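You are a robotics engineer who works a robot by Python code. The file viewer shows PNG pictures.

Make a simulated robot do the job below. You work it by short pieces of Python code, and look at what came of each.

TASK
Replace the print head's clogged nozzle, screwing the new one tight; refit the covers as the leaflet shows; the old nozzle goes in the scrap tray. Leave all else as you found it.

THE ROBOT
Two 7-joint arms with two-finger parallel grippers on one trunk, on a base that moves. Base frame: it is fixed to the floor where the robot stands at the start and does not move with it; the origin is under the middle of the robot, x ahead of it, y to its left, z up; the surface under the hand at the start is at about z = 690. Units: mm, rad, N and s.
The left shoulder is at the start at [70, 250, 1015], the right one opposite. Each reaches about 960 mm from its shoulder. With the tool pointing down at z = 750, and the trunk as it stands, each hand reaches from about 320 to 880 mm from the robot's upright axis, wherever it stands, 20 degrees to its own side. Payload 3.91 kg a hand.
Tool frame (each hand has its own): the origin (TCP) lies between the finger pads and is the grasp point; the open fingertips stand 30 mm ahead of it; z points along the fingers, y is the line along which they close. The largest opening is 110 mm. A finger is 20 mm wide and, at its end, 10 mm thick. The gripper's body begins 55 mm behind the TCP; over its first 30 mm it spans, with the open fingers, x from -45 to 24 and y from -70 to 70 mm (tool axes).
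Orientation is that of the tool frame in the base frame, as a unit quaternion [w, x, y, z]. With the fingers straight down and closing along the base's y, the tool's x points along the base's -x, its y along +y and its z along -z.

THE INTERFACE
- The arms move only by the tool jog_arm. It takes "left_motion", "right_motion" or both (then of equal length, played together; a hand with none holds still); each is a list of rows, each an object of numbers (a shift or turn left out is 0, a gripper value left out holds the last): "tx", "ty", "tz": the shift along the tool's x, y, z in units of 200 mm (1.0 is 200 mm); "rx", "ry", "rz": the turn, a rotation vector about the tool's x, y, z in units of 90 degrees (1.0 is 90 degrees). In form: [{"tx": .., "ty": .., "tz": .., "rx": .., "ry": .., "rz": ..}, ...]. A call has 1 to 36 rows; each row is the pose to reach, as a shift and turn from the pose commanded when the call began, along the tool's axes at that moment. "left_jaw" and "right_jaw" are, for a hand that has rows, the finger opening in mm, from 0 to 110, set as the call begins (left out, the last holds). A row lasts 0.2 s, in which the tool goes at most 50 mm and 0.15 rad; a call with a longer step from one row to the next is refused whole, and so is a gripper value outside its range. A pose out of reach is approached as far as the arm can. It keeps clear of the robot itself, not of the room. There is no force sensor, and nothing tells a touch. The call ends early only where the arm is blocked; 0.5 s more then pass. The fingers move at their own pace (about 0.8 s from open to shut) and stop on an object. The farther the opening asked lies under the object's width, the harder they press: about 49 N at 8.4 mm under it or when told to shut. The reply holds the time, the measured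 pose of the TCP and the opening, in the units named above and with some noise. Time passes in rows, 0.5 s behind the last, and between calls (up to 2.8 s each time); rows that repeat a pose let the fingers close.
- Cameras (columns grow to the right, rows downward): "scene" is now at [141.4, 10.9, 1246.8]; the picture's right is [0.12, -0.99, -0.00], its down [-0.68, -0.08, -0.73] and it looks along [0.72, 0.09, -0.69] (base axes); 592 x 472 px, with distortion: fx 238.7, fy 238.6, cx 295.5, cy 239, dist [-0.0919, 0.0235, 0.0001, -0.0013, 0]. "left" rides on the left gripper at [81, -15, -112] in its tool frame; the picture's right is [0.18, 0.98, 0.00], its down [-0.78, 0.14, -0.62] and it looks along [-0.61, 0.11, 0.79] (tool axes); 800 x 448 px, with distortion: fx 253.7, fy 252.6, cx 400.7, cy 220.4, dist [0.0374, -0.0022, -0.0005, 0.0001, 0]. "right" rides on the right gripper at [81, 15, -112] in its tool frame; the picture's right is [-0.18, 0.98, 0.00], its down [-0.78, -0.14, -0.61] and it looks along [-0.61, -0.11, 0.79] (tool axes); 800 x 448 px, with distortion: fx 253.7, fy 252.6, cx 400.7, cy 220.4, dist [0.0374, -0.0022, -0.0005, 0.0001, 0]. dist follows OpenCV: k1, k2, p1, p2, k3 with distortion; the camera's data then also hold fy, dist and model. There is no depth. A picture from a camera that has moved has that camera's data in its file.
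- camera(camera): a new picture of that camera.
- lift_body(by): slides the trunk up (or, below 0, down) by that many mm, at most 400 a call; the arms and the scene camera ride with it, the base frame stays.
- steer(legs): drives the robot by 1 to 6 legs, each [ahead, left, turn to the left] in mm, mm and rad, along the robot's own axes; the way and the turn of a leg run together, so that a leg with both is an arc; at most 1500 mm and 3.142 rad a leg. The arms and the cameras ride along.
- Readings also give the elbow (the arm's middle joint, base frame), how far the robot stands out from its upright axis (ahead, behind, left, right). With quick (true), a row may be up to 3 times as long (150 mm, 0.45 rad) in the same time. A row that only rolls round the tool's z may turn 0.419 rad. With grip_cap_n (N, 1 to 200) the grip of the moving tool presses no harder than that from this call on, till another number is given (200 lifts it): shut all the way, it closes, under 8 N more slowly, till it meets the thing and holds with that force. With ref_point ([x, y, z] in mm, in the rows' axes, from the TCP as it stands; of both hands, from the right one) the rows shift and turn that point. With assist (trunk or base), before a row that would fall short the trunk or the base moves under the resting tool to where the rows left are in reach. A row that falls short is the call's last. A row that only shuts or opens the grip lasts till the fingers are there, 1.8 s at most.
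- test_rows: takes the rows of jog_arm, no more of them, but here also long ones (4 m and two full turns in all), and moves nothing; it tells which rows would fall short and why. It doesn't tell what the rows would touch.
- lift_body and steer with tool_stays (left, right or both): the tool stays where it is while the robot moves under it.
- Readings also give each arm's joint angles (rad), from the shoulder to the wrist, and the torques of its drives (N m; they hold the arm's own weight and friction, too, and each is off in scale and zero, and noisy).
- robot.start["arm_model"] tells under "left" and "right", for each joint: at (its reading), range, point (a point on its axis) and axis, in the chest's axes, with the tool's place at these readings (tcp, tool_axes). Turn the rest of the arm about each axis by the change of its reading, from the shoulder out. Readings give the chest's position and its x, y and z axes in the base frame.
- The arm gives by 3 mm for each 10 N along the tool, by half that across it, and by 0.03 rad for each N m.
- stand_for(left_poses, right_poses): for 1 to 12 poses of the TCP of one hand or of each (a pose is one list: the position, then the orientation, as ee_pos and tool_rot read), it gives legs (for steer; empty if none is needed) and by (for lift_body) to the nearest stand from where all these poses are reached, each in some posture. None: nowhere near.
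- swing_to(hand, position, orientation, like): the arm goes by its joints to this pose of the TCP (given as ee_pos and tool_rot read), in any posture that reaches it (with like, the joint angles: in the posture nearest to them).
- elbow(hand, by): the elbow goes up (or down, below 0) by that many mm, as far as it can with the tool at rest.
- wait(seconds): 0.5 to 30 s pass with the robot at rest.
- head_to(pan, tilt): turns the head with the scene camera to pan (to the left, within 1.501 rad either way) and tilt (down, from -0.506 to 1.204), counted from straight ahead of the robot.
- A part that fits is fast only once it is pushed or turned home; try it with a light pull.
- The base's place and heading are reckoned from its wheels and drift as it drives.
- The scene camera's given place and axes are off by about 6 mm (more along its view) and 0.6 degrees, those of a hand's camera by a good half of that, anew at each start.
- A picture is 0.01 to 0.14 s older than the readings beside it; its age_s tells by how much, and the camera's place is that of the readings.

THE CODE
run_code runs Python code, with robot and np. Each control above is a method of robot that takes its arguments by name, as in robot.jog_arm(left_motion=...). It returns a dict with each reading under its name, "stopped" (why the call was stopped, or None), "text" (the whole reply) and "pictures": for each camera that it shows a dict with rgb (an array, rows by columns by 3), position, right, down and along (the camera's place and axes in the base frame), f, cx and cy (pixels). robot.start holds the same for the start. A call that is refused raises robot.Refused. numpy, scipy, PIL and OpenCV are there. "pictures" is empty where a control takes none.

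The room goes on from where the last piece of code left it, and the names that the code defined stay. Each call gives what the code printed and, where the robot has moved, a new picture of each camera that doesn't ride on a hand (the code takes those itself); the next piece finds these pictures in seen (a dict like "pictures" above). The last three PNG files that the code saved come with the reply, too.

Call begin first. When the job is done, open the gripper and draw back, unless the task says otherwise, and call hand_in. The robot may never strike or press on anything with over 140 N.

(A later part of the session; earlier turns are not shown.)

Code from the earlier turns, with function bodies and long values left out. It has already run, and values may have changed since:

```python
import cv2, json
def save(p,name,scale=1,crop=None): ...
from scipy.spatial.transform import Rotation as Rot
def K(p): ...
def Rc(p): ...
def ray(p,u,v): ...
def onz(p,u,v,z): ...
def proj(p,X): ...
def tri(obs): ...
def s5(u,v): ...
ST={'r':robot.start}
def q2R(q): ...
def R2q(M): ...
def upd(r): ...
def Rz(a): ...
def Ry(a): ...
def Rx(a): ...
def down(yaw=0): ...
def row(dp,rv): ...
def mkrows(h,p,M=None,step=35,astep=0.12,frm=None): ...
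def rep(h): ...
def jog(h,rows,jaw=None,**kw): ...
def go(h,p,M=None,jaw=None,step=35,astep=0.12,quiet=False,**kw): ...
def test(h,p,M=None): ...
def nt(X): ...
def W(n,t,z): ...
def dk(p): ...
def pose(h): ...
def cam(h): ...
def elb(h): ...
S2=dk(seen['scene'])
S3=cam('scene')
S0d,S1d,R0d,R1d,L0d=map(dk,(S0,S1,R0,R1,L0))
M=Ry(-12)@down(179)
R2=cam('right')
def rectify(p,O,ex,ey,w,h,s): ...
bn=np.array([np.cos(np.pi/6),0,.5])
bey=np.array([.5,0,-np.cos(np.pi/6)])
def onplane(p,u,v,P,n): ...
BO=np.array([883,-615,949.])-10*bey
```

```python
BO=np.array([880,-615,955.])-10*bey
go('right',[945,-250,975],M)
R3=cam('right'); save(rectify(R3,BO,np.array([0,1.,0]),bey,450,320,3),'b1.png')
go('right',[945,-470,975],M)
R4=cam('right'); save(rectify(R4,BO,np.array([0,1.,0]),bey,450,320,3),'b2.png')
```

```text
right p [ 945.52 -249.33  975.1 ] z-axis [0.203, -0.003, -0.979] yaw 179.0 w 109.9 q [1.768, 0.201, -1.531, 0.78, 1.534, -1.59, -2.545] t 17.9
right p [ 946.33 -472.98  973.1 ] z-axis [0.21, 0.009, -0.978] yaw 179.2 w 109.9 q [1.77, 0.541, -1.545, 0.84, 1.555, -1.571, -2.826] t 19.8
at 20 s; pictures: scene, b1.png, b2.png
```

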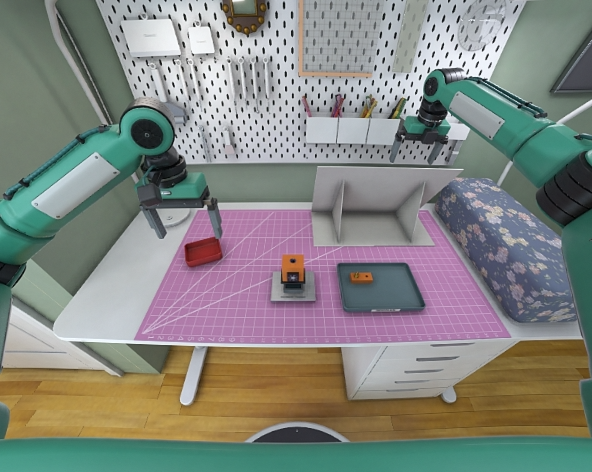

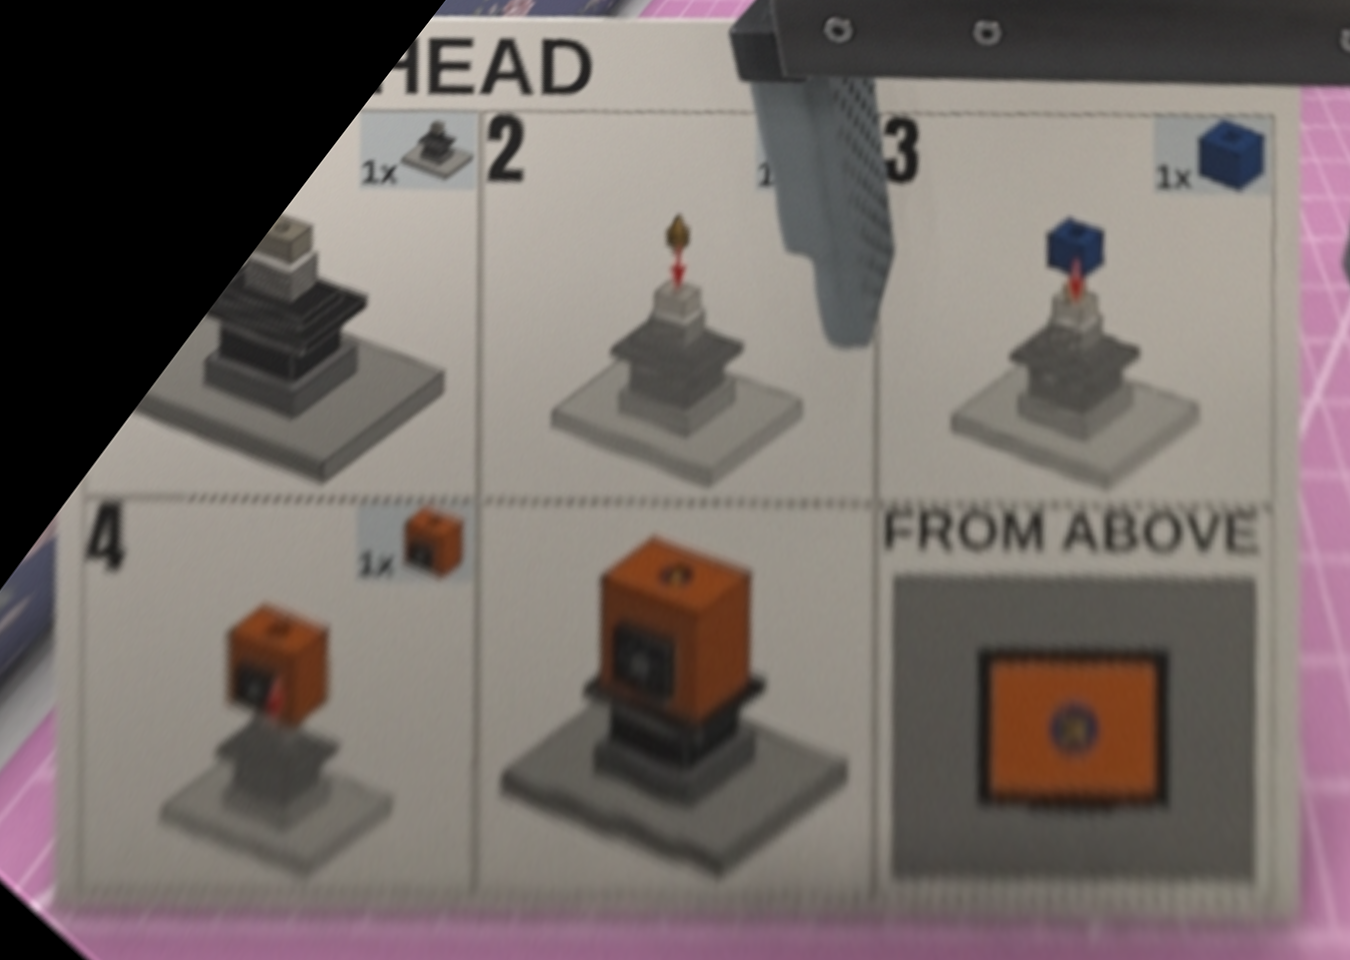

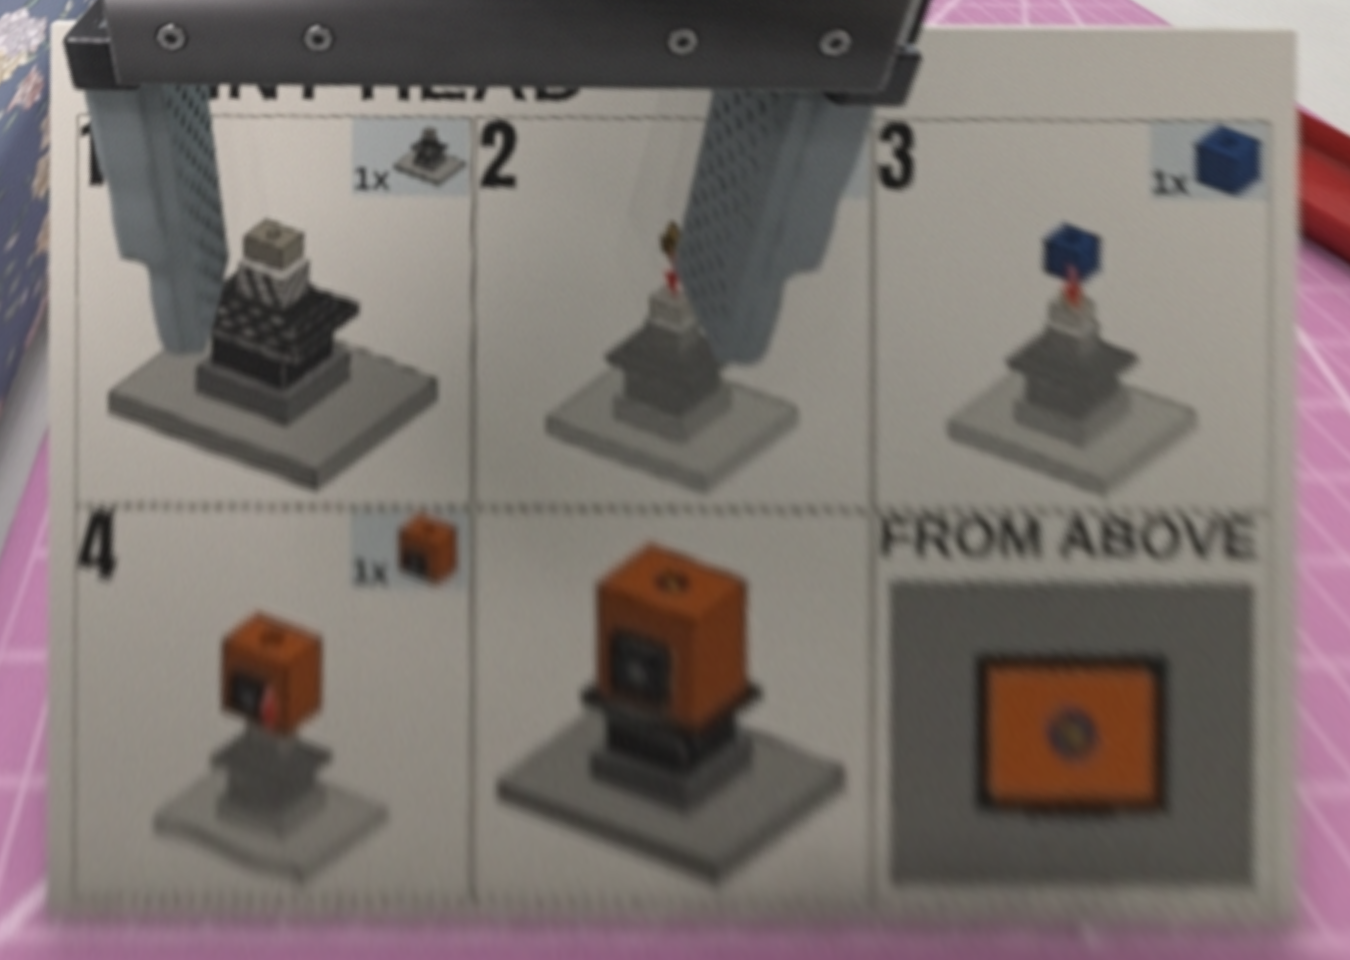

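```python
go('right',[930,-380,1020],M)
go('right',[780,-350,1030],down(179))
go('right',[720,-330,1000],down(90))
go('right',[680,-310,880],down(0))
R5=cam('right'); save(R5,'r.png',2)
```

```text
right p [ 927.62 -377.66 1019.1 ] z-axis [0.212, -0.005, -0.977] yaw 178.6 w 109.9 q [1.831, 0.442, -1.529, 0.915, 1.562, -1.644, -2.642] t 21.0
right p [ 780.99 -347.5  1031.3 ] z-axis [-0.002, -0.002, -1.0] yaw 179.1 w 109.9 q [1.904, 0.63, -1.548, 1.415, 1.806, -1.826, -2.306] t 22.7
right p [ 720.44 -332.7  1000.9 ] z-axis [-0.001, 0.002, -1.0] yaw 90.2 w 109.9 q [1.972, 0.714, -1.669, 1.672, 1.888, -1.703, -0.607] t 25.7
right p [ 680.47 -309.42  880.  ] z-axis [-0.002, -0.002, -1.0] yaw -0.2 w 109.9 q [1.916, 0.733, -1.864, 1.894, 1.794, -1.44, 1.115] t 28.9
at 29 s; pictures: scene, r.png
```

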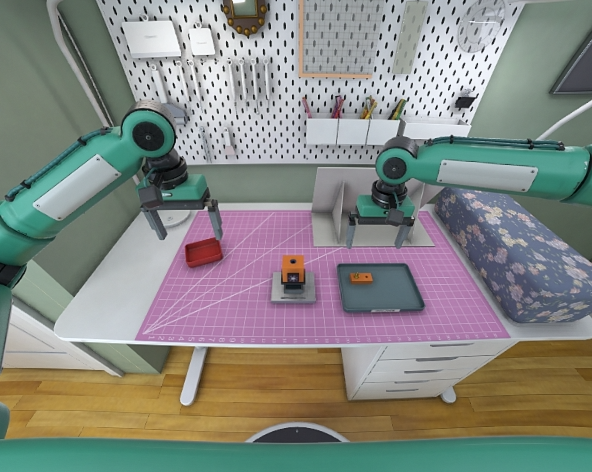

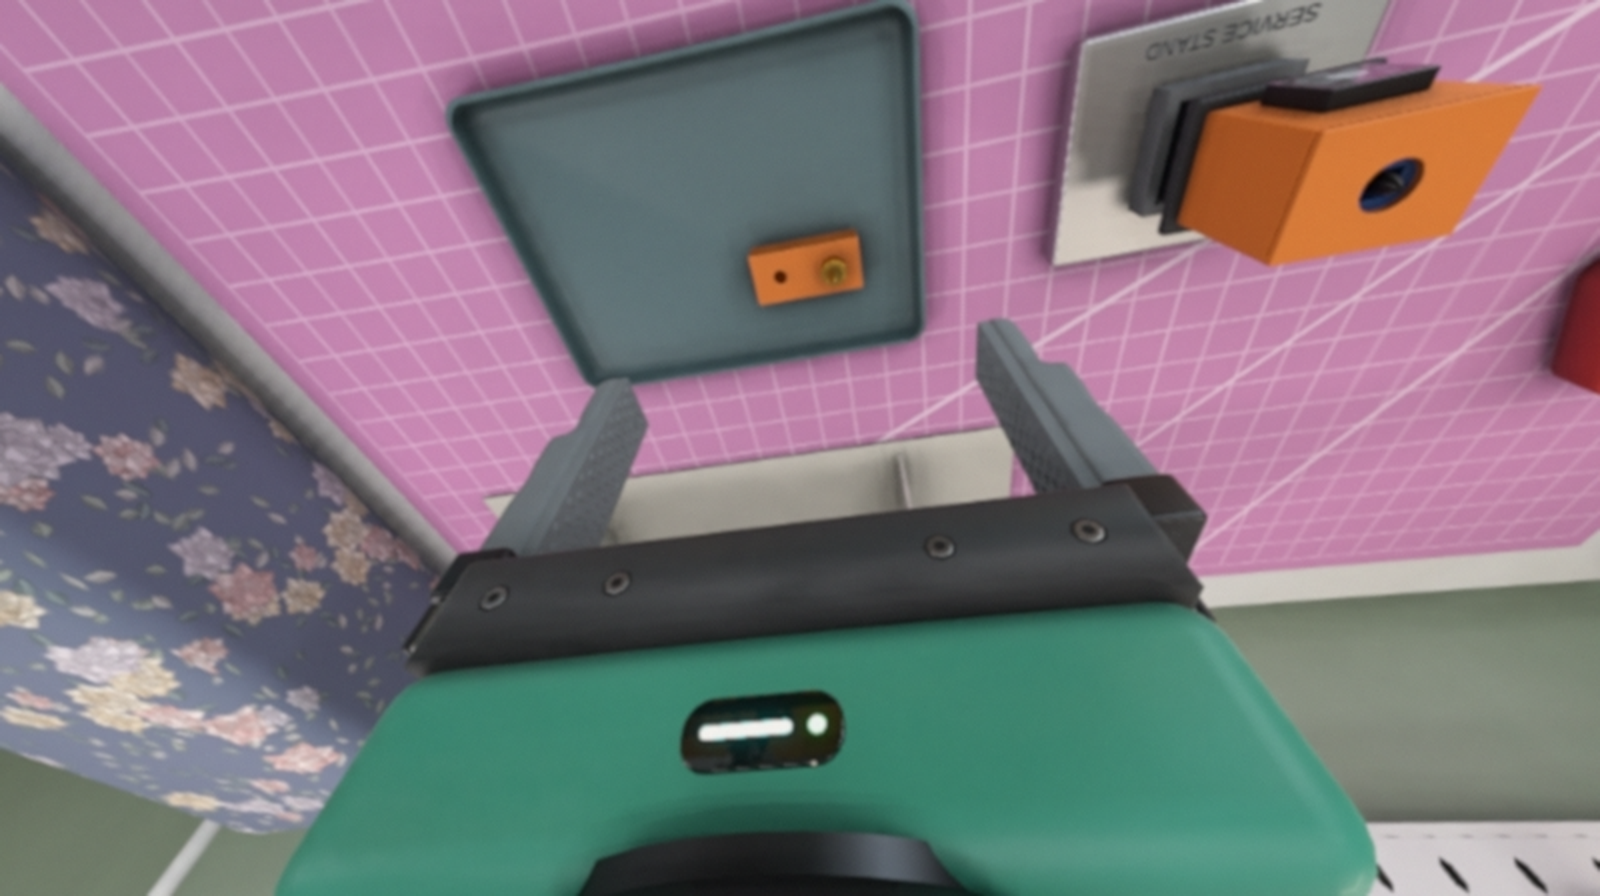

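```python
ps=[]
for i in range(8):
    c=cam('right'); ps.append(np.r_[c['position'],c['along']*1000])
print(np.array(ps).std(0), np.mean(ps,0))
ps=[]
for i in range(6):
    upd(robot.wait(seconds=0.5)); p,Mm=pose('right'); ps.append(np.r_[p,Mm[:,2]*1000,Mm[1,0]*1000])
print(np.array(ps))
print(robot.camera(camera='right').keys())
save(rectify(R5,np.array([900,0,690.]),np.array([0,-1.,0]),np.array([-1.,0,0]),600,400,2),'b.png')
```

```text
[0. 0. 0. 0. 0. 0.] [ 598.17 -293.44  992.    602.78 -115.14 -789.5 ]
[[  680.35  -309.49   880.2     -2.25    -1.71 -1000.       2.2 ]
 [  680.32  -309.59   880.2     -2.25    -1.71 -1000.       2.2 ]
 [  680.32  -309.59   880.2     -3.96     0.53  -999.99     0.21]
 [  680.32  -309.59   880.2     -3.96     0.53  -999.99     0.21]
 [  680.32  -309.59   880.2     -3.96     0.53  -999.99     0.21]
 [  680.32  -309.59   880.2     -3.96     0.53  -999.99     0.21]]
dict_keys(['stopped', 'text', 'taken', 'pictures'])
at 32 s; pictures: scene, b.png
```

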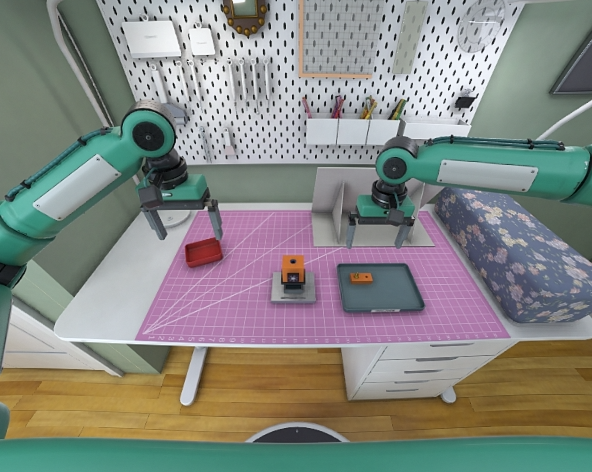

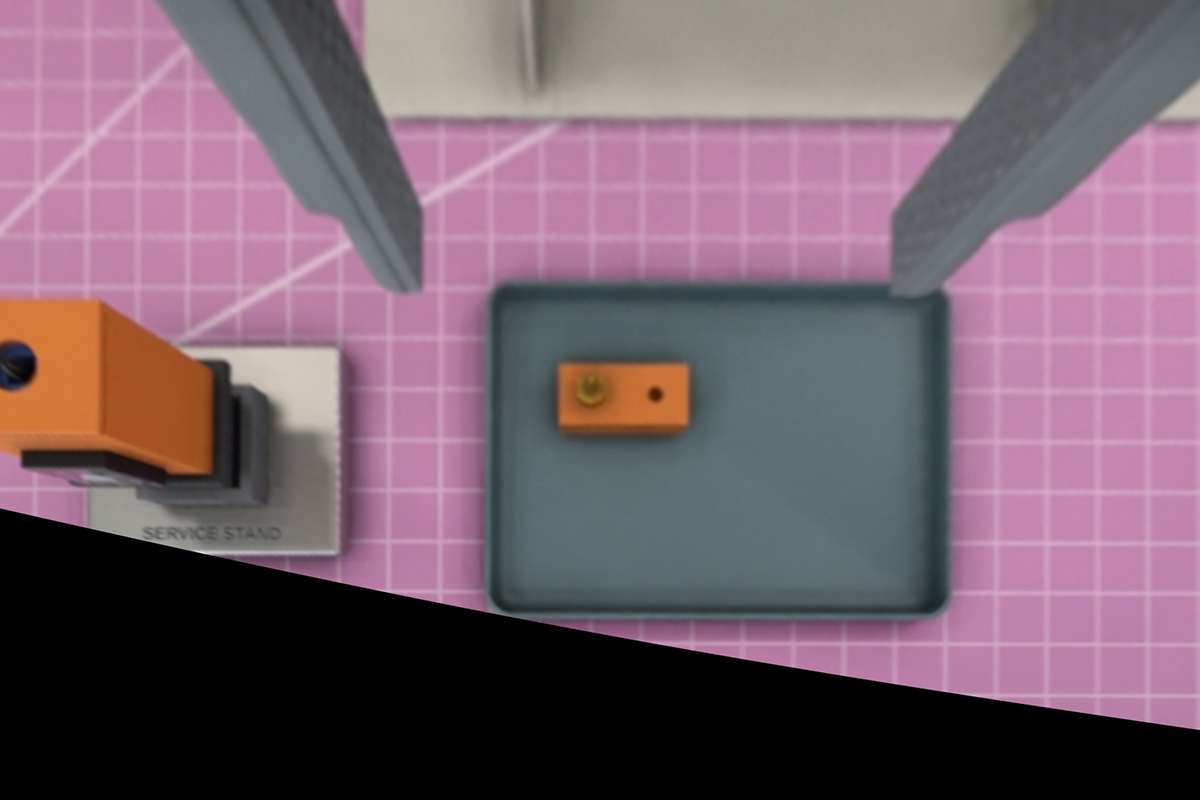

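```python
CAL=[]
def snap(h='right'):
    c=cam(h); p,Mm=pose(h); c['tp']=p; c['tR']=Mm; c['w']=ST['r'][h+'_width']; return c
plan=[([680,-310,800],down(0)),([680,-300,880],down(-60)),([660,-220,880],down(-30)),([640,-130,880],down(0)),([640,-130,880],down(50)),([660,-160,880],down(100)),([620,-130,880],down(160)),([620,-300,880],down(160)),([660,-330,830],down(90)),([660,-330,830],Ry(-20)@down(20)),([640,-300,850],Rx(20)@down(0))]
for p,Mm in plan:
    if np.linalg.norm(pose('right')[0]-p)>1 and pose('right')[0][2]<860 and p[2]>860:
        q=pose('right')[0].copy(); q[2]=880; go('right',q,quiet=True)
    go('right',p,Mm); upd(robot.wait(seconds=0.5)); CAL.append(snap())
ims=[c['rgb'] for c in CAL]+[R5['rgb']]
save(np.vstack([np.hstack(ims[i:i+3]) for i in range(0,12,3)]),'b.png',0.7)
```

```text
right p [ 680.1  -309.63  799.7 ] z-axis [0.006, -0.001, -1.0] yaw -0.1 w 109.9 q [1.808, 0.719, -1.943, 1.902, 1.667, -1.311, 1.141] t 33.6
right p [ 682.34 -299.57  879.8 ] z-axis [0.002, 0.003, -1.0] yaw -60.1 w 109.9 q [1.977, 0.7, -1.939, 1.888, 1.833, -1.384, 2.157] t 37.4
right p [ 658.52 -220.27  879.1 ] z-axis [-0.004, -0.005, -1.0] yaw -30.2 w 109.9 q [1.943, 0.538, -1.876, 1.894, 1.841, -1.377, 1.81] t 39.5
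right p [ 639.71 -130.22  881.4 ] z-axis [0.006, 0.001, -1.0] yaw 0.2 w 109.9 q [1.89, 0.34, -1.792, 1.833, 1.827, -1.384, 1.436] t 41.6
right p [ 640.12 -130.64  881.3 ] z-axis [-0.003, 0.001, -1.0] yaw 50.0 w 109.9 q [1.836, 0.349, -1.73, 1.827, 1.796, -1.445, 0.574] t 44.1
right p [ 660.22 -160.61  877.9 ] z-axis [0.0, 0.0, -1.0] yaw 100.3 w 109.9 q [1.787, 0.419, -1.688, 1.817, 1.752, -1.496, -0.368] t 46.6
right p [ 620.39 -130.74  879.3 ] z-axis [0.0, 0.0, -1.0] yaw 160.2 w 109.9 q [1.74, 0.363, -1.616, 1.887, 1.721, -1.534, -1.278] t 49.3
right p [ 619.21 -298.78  881.4 ] z-axis [0.001, 0.002, -1.0] yaw 160.2 w 109.9 q [1.754, 0.799, -1.628, 2.082, 1.716, -1.569, -1.515] t 51.2
right p [ 662.27 -331.61  828.4 ] z-axis [0.004, 0.001, -1.0] yaw 89.7 w 109.9 q [1.698, 0.833, -1.719, 1.977, 1.623, -1.484, -0.426] t 54.3
right p [ 658.62 -329.78  830.6 ] z-axis [0.339, 0.001, -0.941] yaw 20.8 w 109.9 q [1.674, 0.901, -1.71, 2.182, 1.251, -1.389, 0.977] t 57.4
right p [ 642.53 -300.7   850.1 ] z-axis [0.004, 0.339, -0.941] yaw 0.1 w 109.9 q [1.593, 0.941, -1.571, 2.047, 1.745, -1.271, 1.084] t 59.4
at 60 s; pictures: scene, b.png
```

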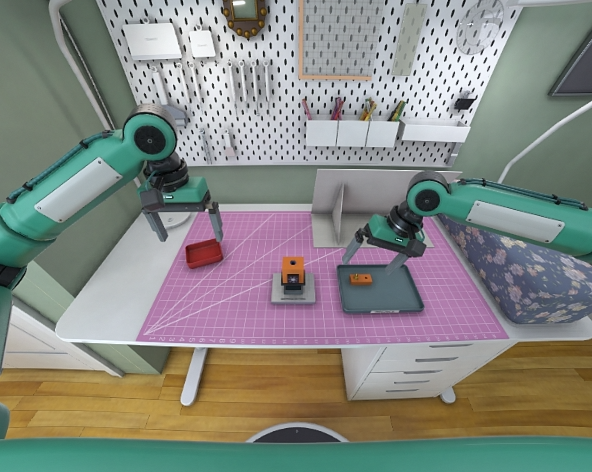

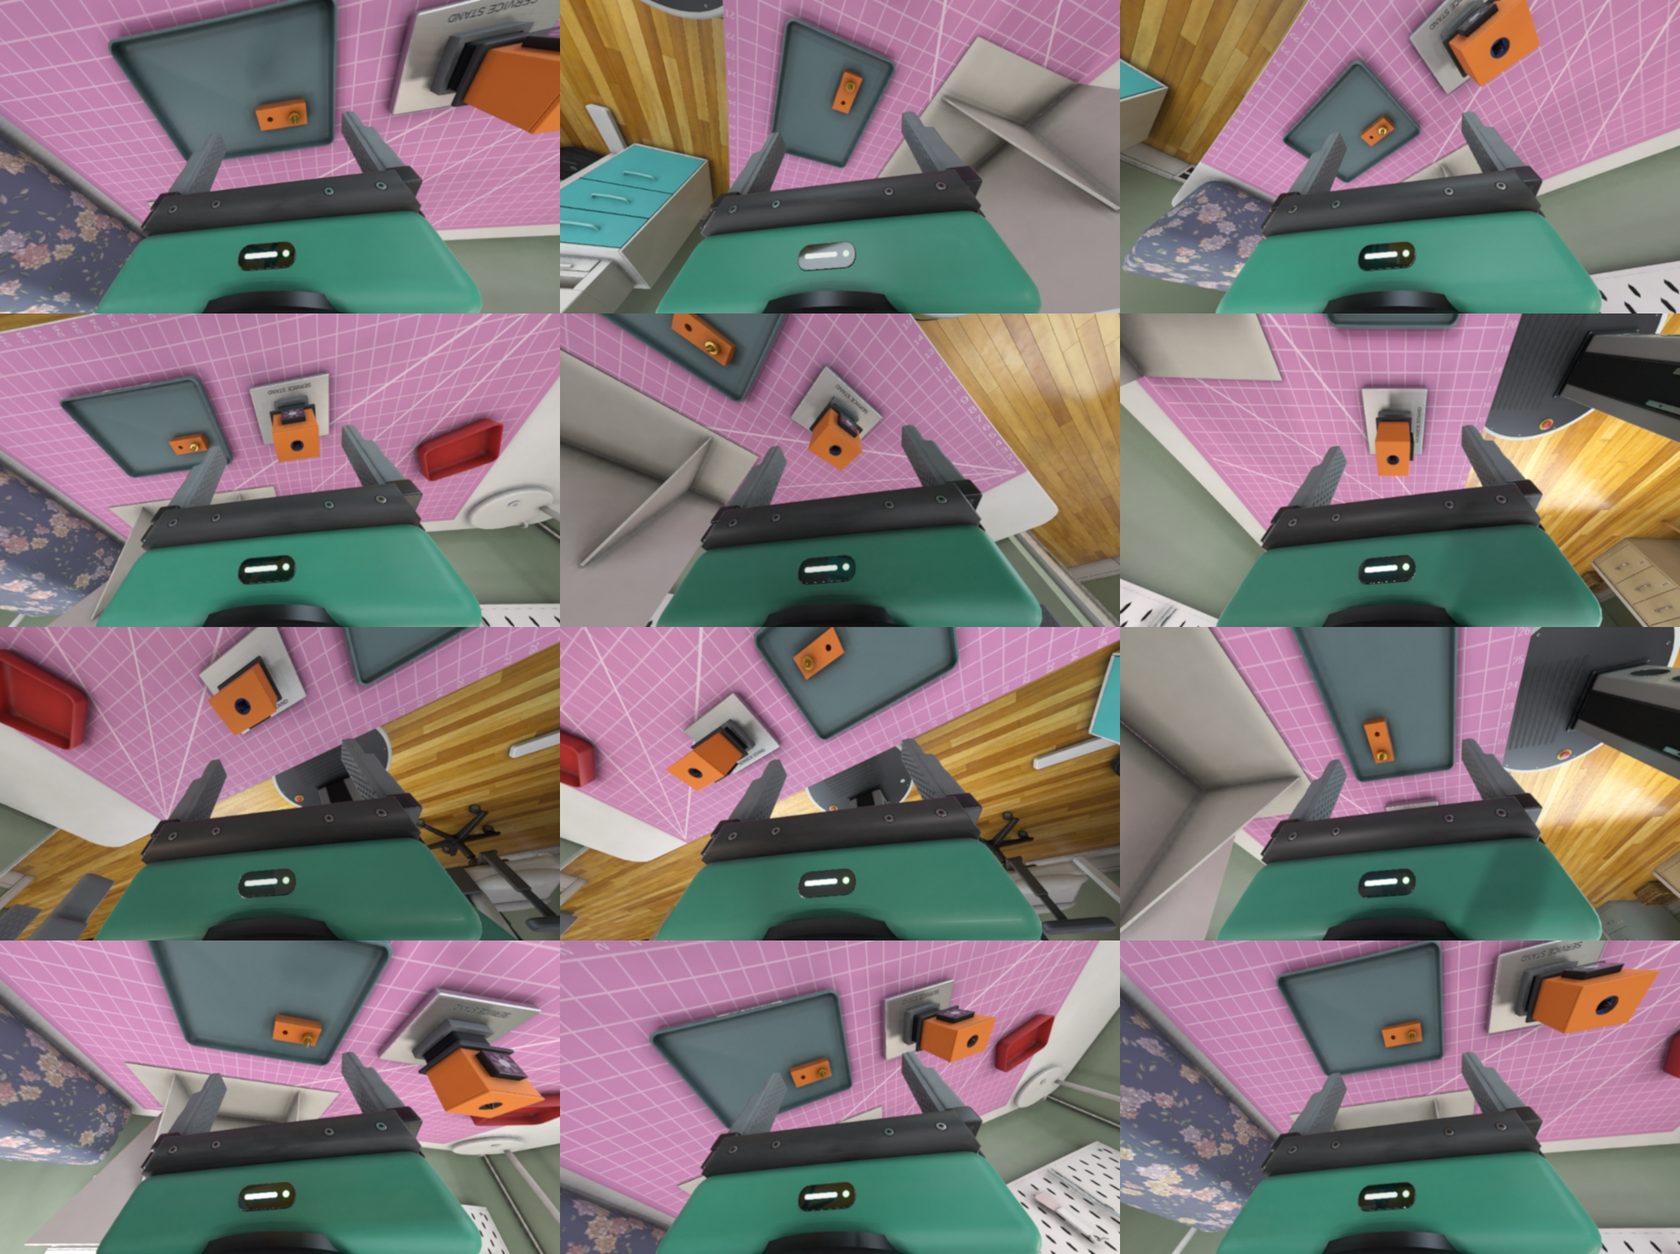

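```python
from scipy import ndimage as ndi
from scipy.optimize import least_squares
def gridpts(c,z=690,s=2):
    O=np.array([1000,330,z*1.]);ex=np.array([0,-1.,0]);ey=np.array([-1.,0,0])
    im=rectify(c,O,ex,ey,1000,500,s)
    hsv=cv2.cvtColor(im,cv2.COLOR_RGB2HSV)
    pink=((hsv[...,0]>145)&(hsv[...,0]<172)&(hsv[...,1]>25)&(hsv[...,2]>110)).astype('u1')
    pink=cv2.morphologyEx(pink,cv2.MORPH_CLOSE,np.ones((5,5)));pink=cv2.erode(pink,np.ones((37,37)))
    g=im[...,1].astype('f4')
    rv=-ndi.gaussian_filter(g,(8,2.5),order=(0,2)); rh=-ndi.gaussian_filter(g,(2.5,8),order=(2,0))
    sc=np.sqrt(np.clip(rv,0,None)*np.clip(rh,0,None))
    mx=(sc==ndi.maximum_filter(sc,25))&(sc>0.25)&(pink>0)
    out=[]
    for v,u in zip(*np.nonzero(mx)):
        a,b,d=rv[v,u-1:u+2]; du=0.5*(a-d)/(a-2*b+d)
        a,b,d=rh[v-1:v+2,u]; dv=0.5*(a-d)/(a-2*b+d)
        if abs(du)>1.5 or abs(dv)>1.5: continue
        X=O+(u+du)/s*ex+(v+dv)/s*ey
        dd=X-c['position']
        if np.linalg.norm(dd)>480 or dd@c['along']<30: continue
        out.append(X)
    X=np.array(out)
    return X,(proj(c,X) if len(X) else None)
for c in CAL:
    c['gX'],c['guv']=gridpts(c)
    ph=np.exp(2j*np.pi*(c['gX'][:,:2]-[680,-195])/25.4).mean(0)
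    print(len(c['gX']),np.angle(ph)/2/np.pi*25.4,np.abs(ph))
```

```text
Traceback (most recent call last):
  File "code15", line 26, in <module>
    c['gX'],c['guv']=gridpts(c)
                     ~~~~~~~^^^
  File "code15", line 17, in gridpts
    a,b,d=rh[v-1:v+2,u]; dv=0.5*(a-d)/(a-2*b+d)
    ^^^^^
ValueError: not enough values to unpack (expected 3, got 0)
at 60 s; pictures: none, as the robot has not moved
```

```python
def gridpts(c,z=690,s=2):
    O=np.array([1000,330,z*1.]);ex=np.array([0,-1.,0]);ey=np.array([-1.,0,0])
    im=rectify(c,O,ex,ey,1000,500,s)
    hsv=cv2.cvtColor(im,cv2.COLOR_RGB2HSV)
    pink=((hsv[...,0]>145)&(hsv[...,0]<172)&(hsv[...,1]>25)&(hsv[...,2]>110)).astype('u1')
    pink=cv2.morphologyEx(pink,cv2.MORPH_CLOSE,np.ones((5,5)));pink=cv2.erode(pink,np.ones((37,37)))
    pink[:20]=0;pink[-20:]=0;pink[:,:20]=0;pink[:,-20:]=0
    g=im[...,1].astype('f4')
    rv=-ndi.gaussian_filter(g,(8,2.5),order=(0,2)); rh=-ndi.gaussian_filter(g,(2.5,8),order=(2,0))
    sc=np.sqrt(np.clip(rv,0,None)*np.clip(rh,0,None))
    mx=(sc==ndi.maximum_filter(sc,25))&(sc>0.25)&(pink>0)
    out=[]
    for v,u in zip(*np.nonzero(mx)):
        a,b,d=rv[v,u-1:u+2]; du=0.5*(a-d)/(a-2*b+d)
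        a,b,d=rh[v-1:v+2,u]; dv=0.5*(a-d)/(a-2*b+d)
        if abs(du)>1.5 or abs(dv)>1.5: continue
        X=O+(u+du)/s*ex+(v+dv)/s*ey
        dd=X-c['position']
        if np.linalg.norm(dd)>480 or dd@c['along']<30: continue
        out.append(X)
    X=np.array(out)
    return X,(proj(c,X) if len(X) else None)
for c in CAL:
    c['gX'],c['guv']=gridpts(c)
    ph=np.exp(2j*np.pi*(c['gX'][:,:2]-[680,-195])/25.4).mean(0)
    print(len(c['gX']),np.angle(ph)/2/np.pi*25.4,np.abs(ph))
```

```text
224 [1.67 0.91] [0.65 0.5 ]
134 [-1.26 -0.18] [0.61 0.64]
247 [ 0.36 -0.89] [0.62 0.56]
288 [1.03 0.61] [0.65 0.43]
198 [0.29 3.45] [0.72 0.61]
245 [-1.93  3.2 ] [0.64 0.54]
215 [-4.67  3.51] [0.69 0.52]
181 [-3.94  2.98] [0.59 0.52]
91 [0.83 5.5 ] [0.43 0.67]
178 [2.1  3.48] [0.71 0.58]
256 [0.31 2.66] [0.58 0.5 ]
at 60 s; pictures: none, as the robot has not moved
```

```python
def corr(c,x):
    q=dict(c); R0_=Rc(c); R1_=R0_@Rot.from_rotvec(x[3:6]*1e-3).as_matrix()
    q['position']=c['position']+R0_@x[:3]; q['right'],q['down'],q['along']=R1_.T; return q
def undist(c,uv):
    x=cv2.undistortPointsIter(np.array(uv,float)[:,None],K(c),np.array(c['dist'],float),None,None,(3,50,1e-9))[:,0]
    return np.c_[x,np.ones(len(x))]
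for c in CAL: c['gn']=undist(c,c['guv'])
def gres(c,g):
    d=c['gn']@Rc(c).T; o=c['position']; X=o+d*((g[2]-o[2])/d[:,2])[:,None]
    a=g[3]*1e-3; Q=np.array([[np.cos(a),np.sin(a)],[-np.sin(a),np.cos(a)]])
    Y=(X[:,:2]-g[:2])@Q.T/g[4:6]
    Y=np.round(Y)*g[4:6]@Q+g[:2]
    cc=(np.c_[Y,np.full(len(Y),g[2])]-o)@Rc(c)
    return (cc[:,:2]/cc[:,2:]-c['gn'][:,:2])*253
def f(x): return np.concatenate([gres(corr(c,x[:6]),x[6:]).ravel() for c in CAL])
x=np.r_[np.zeros(6),678.5,-192.5,690,0,25.4,25.4]
for sc in (3,1.5,0.7,0.4):
    s=least_squares(f,x,loss='cauchy',f_scale=sc,x_scale=[1]*6+[1,1,1,1,.05,.05]); x=s.x; print(x,np.median(np.abs(s.fun)))
XR=x[:6].copy(); G=x[6:].copy()
for c in CAL:
    c2=corr(c,XR)
    s=least_squares(lambda y:gres(corr(c2,y),G).ravel(),np.zeros(6),loss='cauchy',f_scale=0.4)
    print(np.median(np.abs(gres(c2,G))).round(2),np.median(np.abs(s.fun)).round(2),Rc(c2)@s.x[:3],Rc(c2)@s.x[3:])
```

```text
[   0.39   -1.28   -4.13   -1.24    2.53   -6.19  678.05 -193.22  692.24
    3.19   25.4    25.31] 0.7626888869428655
[   0.23   -1.39   -4.1    -1.55    2.76   -5.82  678.07 -193.27  692.22
    2.97   25.4    25.31] 0.7406836402080788
[   0.07   -1.29   -4.21   -1.57    2.58   -4.94  678.09 -193.32  692.32
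    2.05   25.41   25.32] 0.7304574489353028
[   0.06   -0.99   -4.61   -1.61    2.04   -4.1   678.13 -193.38  692.61
    0.98   25.44   25.34] 0.7388096729742266
0.84 0.33 [-0.94  0.63 -0.64] [-0.47 -1.    0.11]
0.61 0.28 [0.39 0.07 0.51] [-1.08  0.54 -1.56]
0.33 0.24 [-0.68  0.3  -0.41] [-1.05 -1.71  0.51]
0.87 0.33 [-1.28  0.5   0.77] [-0.45 -2.81 -1.19]
0.53 0.19 [-0.5  -0.61 -1.02] [ 0.39 -2.22  0.09]
0.48 0.24 [0.25 0.31 0.06] [0.79 0.48 0.07]
0.85 0.26 [ 0.35 -0.68  0.15] [-0.8   0.53 -2.08]
0.81 0.35 [-0.45 -0.62 -0.47] [ 2.02 -0.54 -1.31]
1.7 0.42 [-1.93 -1.86 -0.7 ] [ 3.42 -0.21  1.07]
0.78 0.25 [-0.33 -0.61 -0.48] [ 0.67 -3.03 -1.25]
0.83 0.4 [-0.33 -0.34 -0.84] [ 0.46 -2.85 -0.57]
at 60 s; pictures: none, as the robot has not moved
```

```python
def assoc(c,g):
    d=c['gn']@Rc(c).T; o=c['position']; X=o+d*((g[2]-o[2])/d[:,2])[:,None]
    a=g[3]*1e-3; Q=np.array([[np.cos(a),np.sin(a)],[-np.sin(a),np.cos(a)]])
    Y=(X[:,:2]-g[:2])@Q.T/g[4:6]; I=np.round(Y); return I.astype(int),(Y-I)*g[4:6]
II=[];EE=[]
for c in CAL:
    I,E=assoc(corr(c,XR),G); c['I']=I; c['ok']=np.abs(E).max(1)<4; II.append(I[c['ok']]); EE.append(E[c['ok']])
II=np.vstack(II);EE=np.vstack(EE)
for k in (0,1):
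    print([(int(i),round(float(np.median(EE[II[:,k]==i,k])),1)) for i in np.unique(II[:,k])])
```

```text
[(-6, 0.4), (-5, -0.2), (-4, -0.0), (-3, 0.1), (-2, -0.2), (-1, 0.0), (0, -0.3), (1, -0.1), (2, 0.1), (3, -0.3), (4, -0.1), (5, 0.1), (6, -0.4), (7, 0.1), (8, 0.2), (9, -0.1), (10, 0.0), (11, -0.3), (12, -0.2)]
[(-18, -0.7), (-17, -0.0), (-16, -0.4), (-15, -0.1), (-14, -0.3), (-13, -0.2), (-12, -0.2), (-11, 0.3), (-10, 0.3), (-9, 0.4), (-8, 0.4), (-7, 0.4), (-6, 0.3), (-5, 0.5), (-4, 0.3), (-3, 0.6), (-2, 0.3), (-1, -0.0), (0, 0.4), (1, -0.1), (2, 0.2), (3, -0.4), (4, 0.1), (5, -0.3), (6, 0.0), (7, -0.2), (8, 0.2), (9, 0.4), (10, 0.5), (11, 0.9), (12, 1.0), (13, 1.0), (14, 1.1), (15, 1.2), (16, -1.2), (17, -1.4)]
at 60 s; pictures: none, as the robot has not moved
```

```python
NI=np.arange(-7,14);TI=np.arange(-20,22)
for c in CAL: c['ok']&=(c['I'][:,0]>=-7)&(c['I'][:,0]<14)&(c['I'][:,1]>=-20)&(c['I'][:,1]<16)
def wcorr(c,y):
    q=dict(c); Rr=Rot.from_rotvec(y[3:6]*1e-3).as_matrix()
    q['position']=c['tp']+Rr@(c['position']-c['tp'])+y[:3]; q['right'],q['down'],q['along']=(Rr@Rc(c)).T; return q
def gXYZ(I,g,ln,lt):
    a=g[3]*1e-3; Q=np.array([[np.cos(a),np.sin(a)],[-np.sin(a),np.cos(a)]])
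    Y=(I*g[4:6]+np.c_[ln[I[:,0]+7],lt[I[:,1]+20]])@Q+g[:2]
    return np.c_[Y,g[2]+1e-3*g[6]*(Y[:,0]-680)+1e-3*g[7]*(Y[:,1]+190)]
def gres2(c,g,ln,lt):
    cc=(gXYZ(c['I'][c['ok']],g,ln,lt)-c['position'])@Rc(c)
    return ((cc[:,:2]/cc[:,2:]-c['gn'][c['ok'],:2])*253).ravel()
def unp(x): return x[:6],x[6:14],x[14:35],x[35:77],x[77:].reshape(-1,6)
def f(x):
    xr,g,ln,lt,ys=unp(x)
    r=np.concatenate([gres2(corr(wcorr(c,y),xr),g,ln,lt) for c,y in zip(CAL,ys)])
    r=np.sign(r)*np.sqrt(np.log1p((r/0.4)**2))
    return np.r_[r,ln/0.5,lt/0.5,(ys/[.5,.5,.5,1.5,1.5,1.5]).ravel(),g[6:]/2]
x=np.r_[XR,G,0,0,np.zeros(63+6*len(CAL))]
s=least_squares(f,x,max_nfev=40); xr,g,ln,lt,ys=unp(s.x)
print(xr,g);print(ln,lt);print(ys)
print([np.median(np.abs(gres2(corr(wcorr(c,y),xr),g,ln,lt))).round(2) for c,y in zip(CAL,ys)])
print(np.sqrt(np.diag(np.linalg.inv(s.jac.T@s.jac)))[:14])
```

```text
[ 0.05 -2.05 -3.96 -3.17  3.4  -5.9 ] [ 678.13 -193.11  692.07    3.69   25.39   25.32   -0.28   -0.22]
[ 0.    0.28 -0.19  0.03  0.2  -0.15  0.06 -0.28 -0.09  0.13 -0.22 -0.05
  0.15 -0.19  0.05  0.3  -0.02  0.15 -0.14 -0.02  0.  ] [-0.    0.   -0.06  0.07 -0.26  0.01 -0.2   0.01 -0.1   0.03  0.02  0.15
  0.1   0.18  0.11  0.27  0.12  0.34  0.16 -0.3   0.14 -0.3   0.12 -0.3
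  0.05 -0.33  0.01 -0.27  0.04 -0.13  0.02 -0.07  0.09  0.01  0.12  0.17
  0.   -0.   -0.   -0.   -0.    0.  ]
[[-0.34  0.67 -0.28 -0.45  0.21  0.63]
 [ 0.26  0.07  0.53 -0.87  0.32 -1.05]
 [-0.12  0.   -0.15  0.16 -0.1   1.25]
 [-0.56 -0.03  1.18  0.76 -0.02 -0.25]
 [ 0.23 -0.43 -0.72 -0.55 -0.13  0.68]
 [ 0.26  0.66 -0.04  0.52  0.24  0.58]
 [ 0.18 -0.29  0.2  -1.29 -0.29 -1.18]
 [ 0.08  0.42 -0.23  0.57 -0.86 -0.41]
 [-1.16 -0.38 -0.34  0.11  0.79  1.35]
 [ 0.43 -0.31  0.27  0.32 -0.65 -1.51]
 [ 0.73 -0.39 -0.43 -0.16 -0.   -0.05]]
[np.float64(0.05), np.float64(0.05), np.float64(0.04), np.float64(0.05), np.float64(0.07), np.float64(0.07), np.float64(0.04), np.float64(0.03), np.float64(0.07), np.float64(0.07), np.float64(0.04)]
[0.23 0.75 0.98 0.59 1.18 1.43 0.25 0.23 1.15 1.73 0.05 0.05 0.58 0.53]
at 60 s; pictures: none, as the robot has not moved
```

```python
XR,G,LN,LT=xr.copy(),g.copy(),ln.copy(),lt.copy()
XM={'right':XR}
def loc(c,h='right',v=True):
    c=dict(c); c1=corr(c,XM[h])
    X,uv=gridpts(c1,692)
    if len(X)<8:
        print('few grid pts',len(X)); return c1
    c1['gn']=undist(c1,uv); I,E=assoc(c1,G)
    med=np.median(E,0)
    c1['I']=I; c1['ok']=(np.abs(E-med).max(1)<2.5)&(I[:,0]>=-7)&(I[:,0]<14)&(I[:,1]>=-18)&(I[:,1]<16)
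    def f(y):
        r=gres2(wcorr(c1,y),G,LN,LT); r=np.sign(r)*np.sqrt(np.log1p((r/0.2)**2))
        return np.r_[r,y/[.7,.7,.7,1.5,1.5,1.5]]
    y=least_squares(f,np.zeros(6)).x
    q=wcorr(c1,y); q['tp0']=c['tp']; q['tp']=c['tp']+y[:3]; q['tR']=Rot.from_rotvec(y[3:]*1e-3).as_matrix()@c['tR']; q['y']=y
    if v: print('loc n=%d med=%.2f'%(c1['ok'].sum(),np.median(np.abs(gres2(q,G,LN,LT)))),'y',y,'tcp',q['tp'])
    return q
CL=[loc(c) for c in CAL]
def top(c,n,t,z,half=40,s=8):
    return rectify(c,np.array([n+half,t+half,z*1.]),np.array([0,-1.,0]),np.array([-1.,0,0]),2*half,2*half,s)
def mark(im,half=40,s=8,step=10):
    im=im.copy()
    for k in np.arange(-(half//step)*step,half+1,step):
        a=int(round((half+k)*s)); col=(0,255,0) if k==0 else (0,255,255)
        for b in range(0,im.shape[0],8):
            if a<im.shape[0]: im[b:b+2,a]=col; im[a,b:b+2]=col
    return im
save(np.vstack([np.hstack([mark(top(CL[i],668,-120,805,40,6),40,6) for i in r_]) for r_ in [(2,3,4),(5,6,7)]]),'b.png')
```

```text
loc n=123 med=0.05 y [-0.35  0.69 -0.29 -0.52  0.12  0.63] tcp [ 679.68 -308.82  799.31]
loc n=82 med=0.05 y [ 0.33  0.09  0.56 -0.92  0.58 -1.12] tcp [ 682.72 -299.28  880.26]
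loc n=143 med=0.04 y [-0.14 -0.01 -0.16  0.16 -0.18  1.27] tcp [ 658.31 -220.16  879.14]
loc n=154 med=0.04 y [-0.59 -0.05  1.2   0.8  -0.13 -0.25] tcp [ 639.05 -130.14  882.5 ]
loc n=134 med=0.06 y [ 0.25 -0.44 -0.74 -0.5  -0.09  0.63] tcp [ 640.26 -131.06  880.76]
loc n=145 med=0.06 y [ 0.29  0.71 -0.02  0.33  0.34  0.56] tcp [ 660.61 -159.93  877.98]
loc n=130 med=0.03 y [ 0.21 -0.28  0.21 -1.34 -0.2  -1.18] tcp [ 620.53 -130.89  879.61]
loc n=94 med=0.03 y [ 0.06  0.45 -0.23  0.44 -1.03 -0.41] tcp [ 619.37 -297.95  881.37]
loc n=45 med=0.06 y [-1.36 -0.43 -0.4   0.47 -0.19  1.13] tcp [ 660.65 -331.86  828.4 ]
loc n=107 med=0.07 y [ 0.45 -0.33  0.27  0.35 -0.58 -1.5 ] tcp [ 659.14 -330.23  830.87]
loc n=131 med=0.03 y [ 0.78 -0.39 -0.43 -0.18  0.24 -0.07] tcp [ 643.3  -301.09  849.57]
at 60 s; pictures: b.png
```

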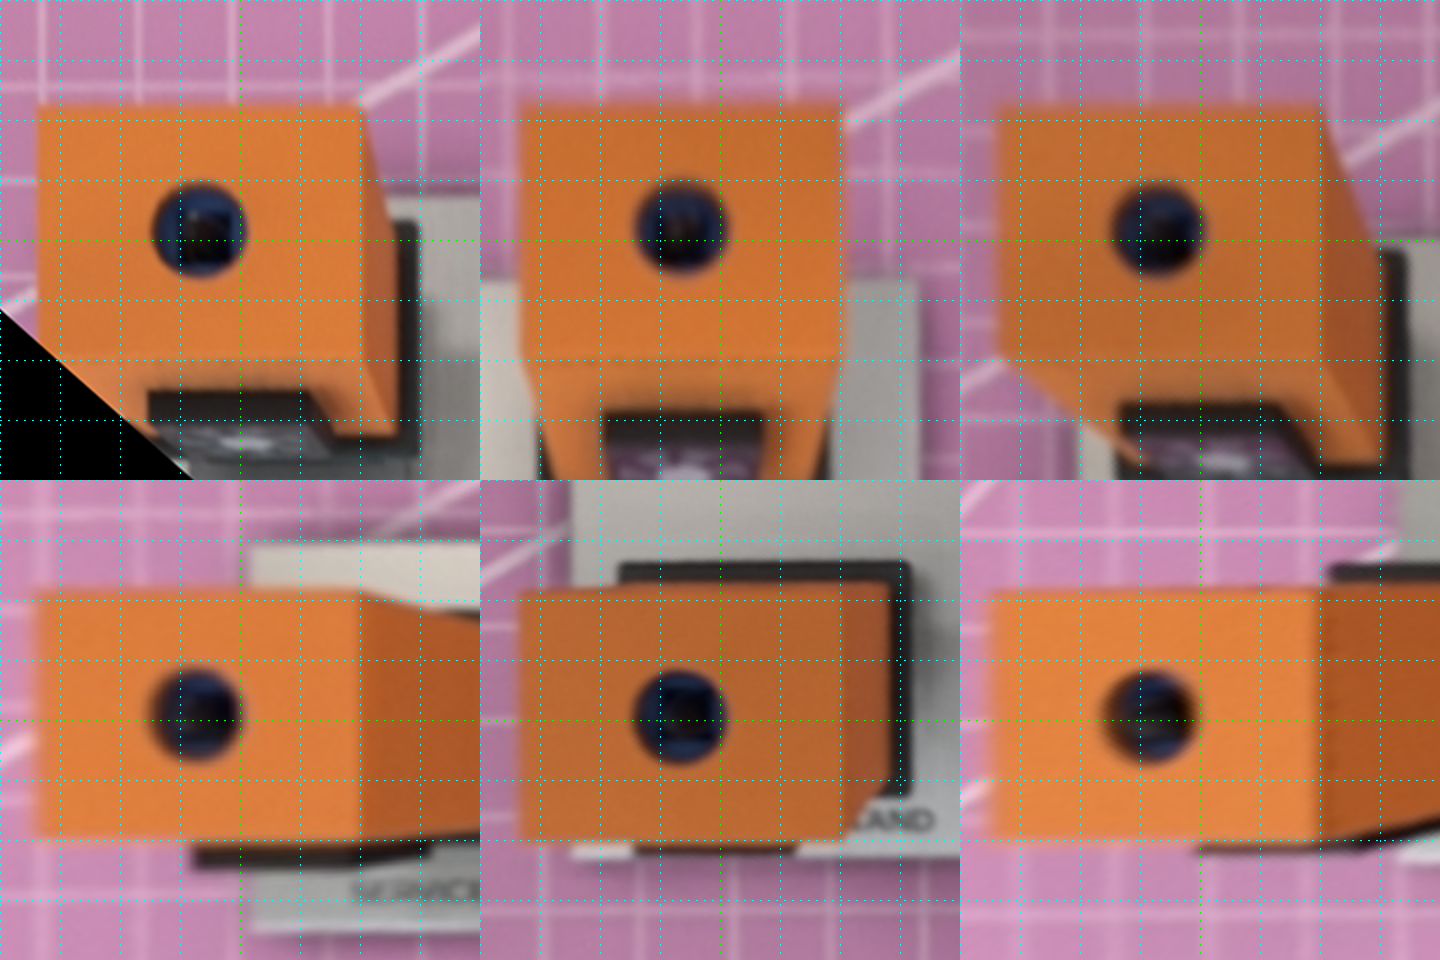

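```python
def holecen(c,n,t,z,half=12,s=10):
    im=top(c,n,t,z,half,s).astype(float); Rr=im[...,0]
    thr=(np.percentile(Rr,90)+np.percentile(Rr,3))/2
    lab,k=ndi.label(Rr<thr); 
    if k==0: return None
    m=lab==np.argmax(np.bincount(lab.ravel())[1:])+1; m=ndi.binary_fill_holes(m)
    v,u=ndi.center_of_mass(m); X=np.array([n+half-v/s,t+half-u/s,z]); return (c,*proj(c,X)[0])
print(tri([holecen(CL[i],669,-113,806) for i in (2,3,4,5,6,7,10)]))
print(tri([holecen(CL[i],703,-327,708,8) for i in (0,1,2,4,7,8,9,10)]))
def side(c,O,ex,w,h,s=8,step=10):
    im=rectify(c,np.array(O,float),np.array(ex,float),np.array([0,0,-1.]),w,h,s).copy()
    for k in range(0,h,step): im[k*s,::4]=(0,255,255); cv2.putText(im,str(int(O[2]-k)),(0,k*s),0,0.4,(0,255,0),1)
    for k in range(0,w,step): im[::4,k*s]=(0,255,255)
    return im
save(np.hstack([side(CL[10],[720,-140.3,820],[-1,0,0],100,130,6),side(CL[9],[648,-63,820],[0,-1,0],100,130,6),side(CL[7],[720,-140.3,820],[-1,0,0],100,130,6)]),'b.png')
save(np.vstack([np.hstack([mark(top(CL[i],703,-310,708,40,6),40,6) for i in r_]) for r_ in [(0,2,4),(7,8,9)]]),'b1.png')
```

```text
(array([ 668.82, -113.66,  806.65]), [0.08, 0.14, 0.2, 0.2, 0.13, 0.05, 0.16])
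(array([ 701.75, -325.4 ,  705.06]), [2.75, 9.09, 4.52, 3.76, 8.51, 5.95, 2.51, 2.71])
at 60 s; pictures: b.png, b1.png
```

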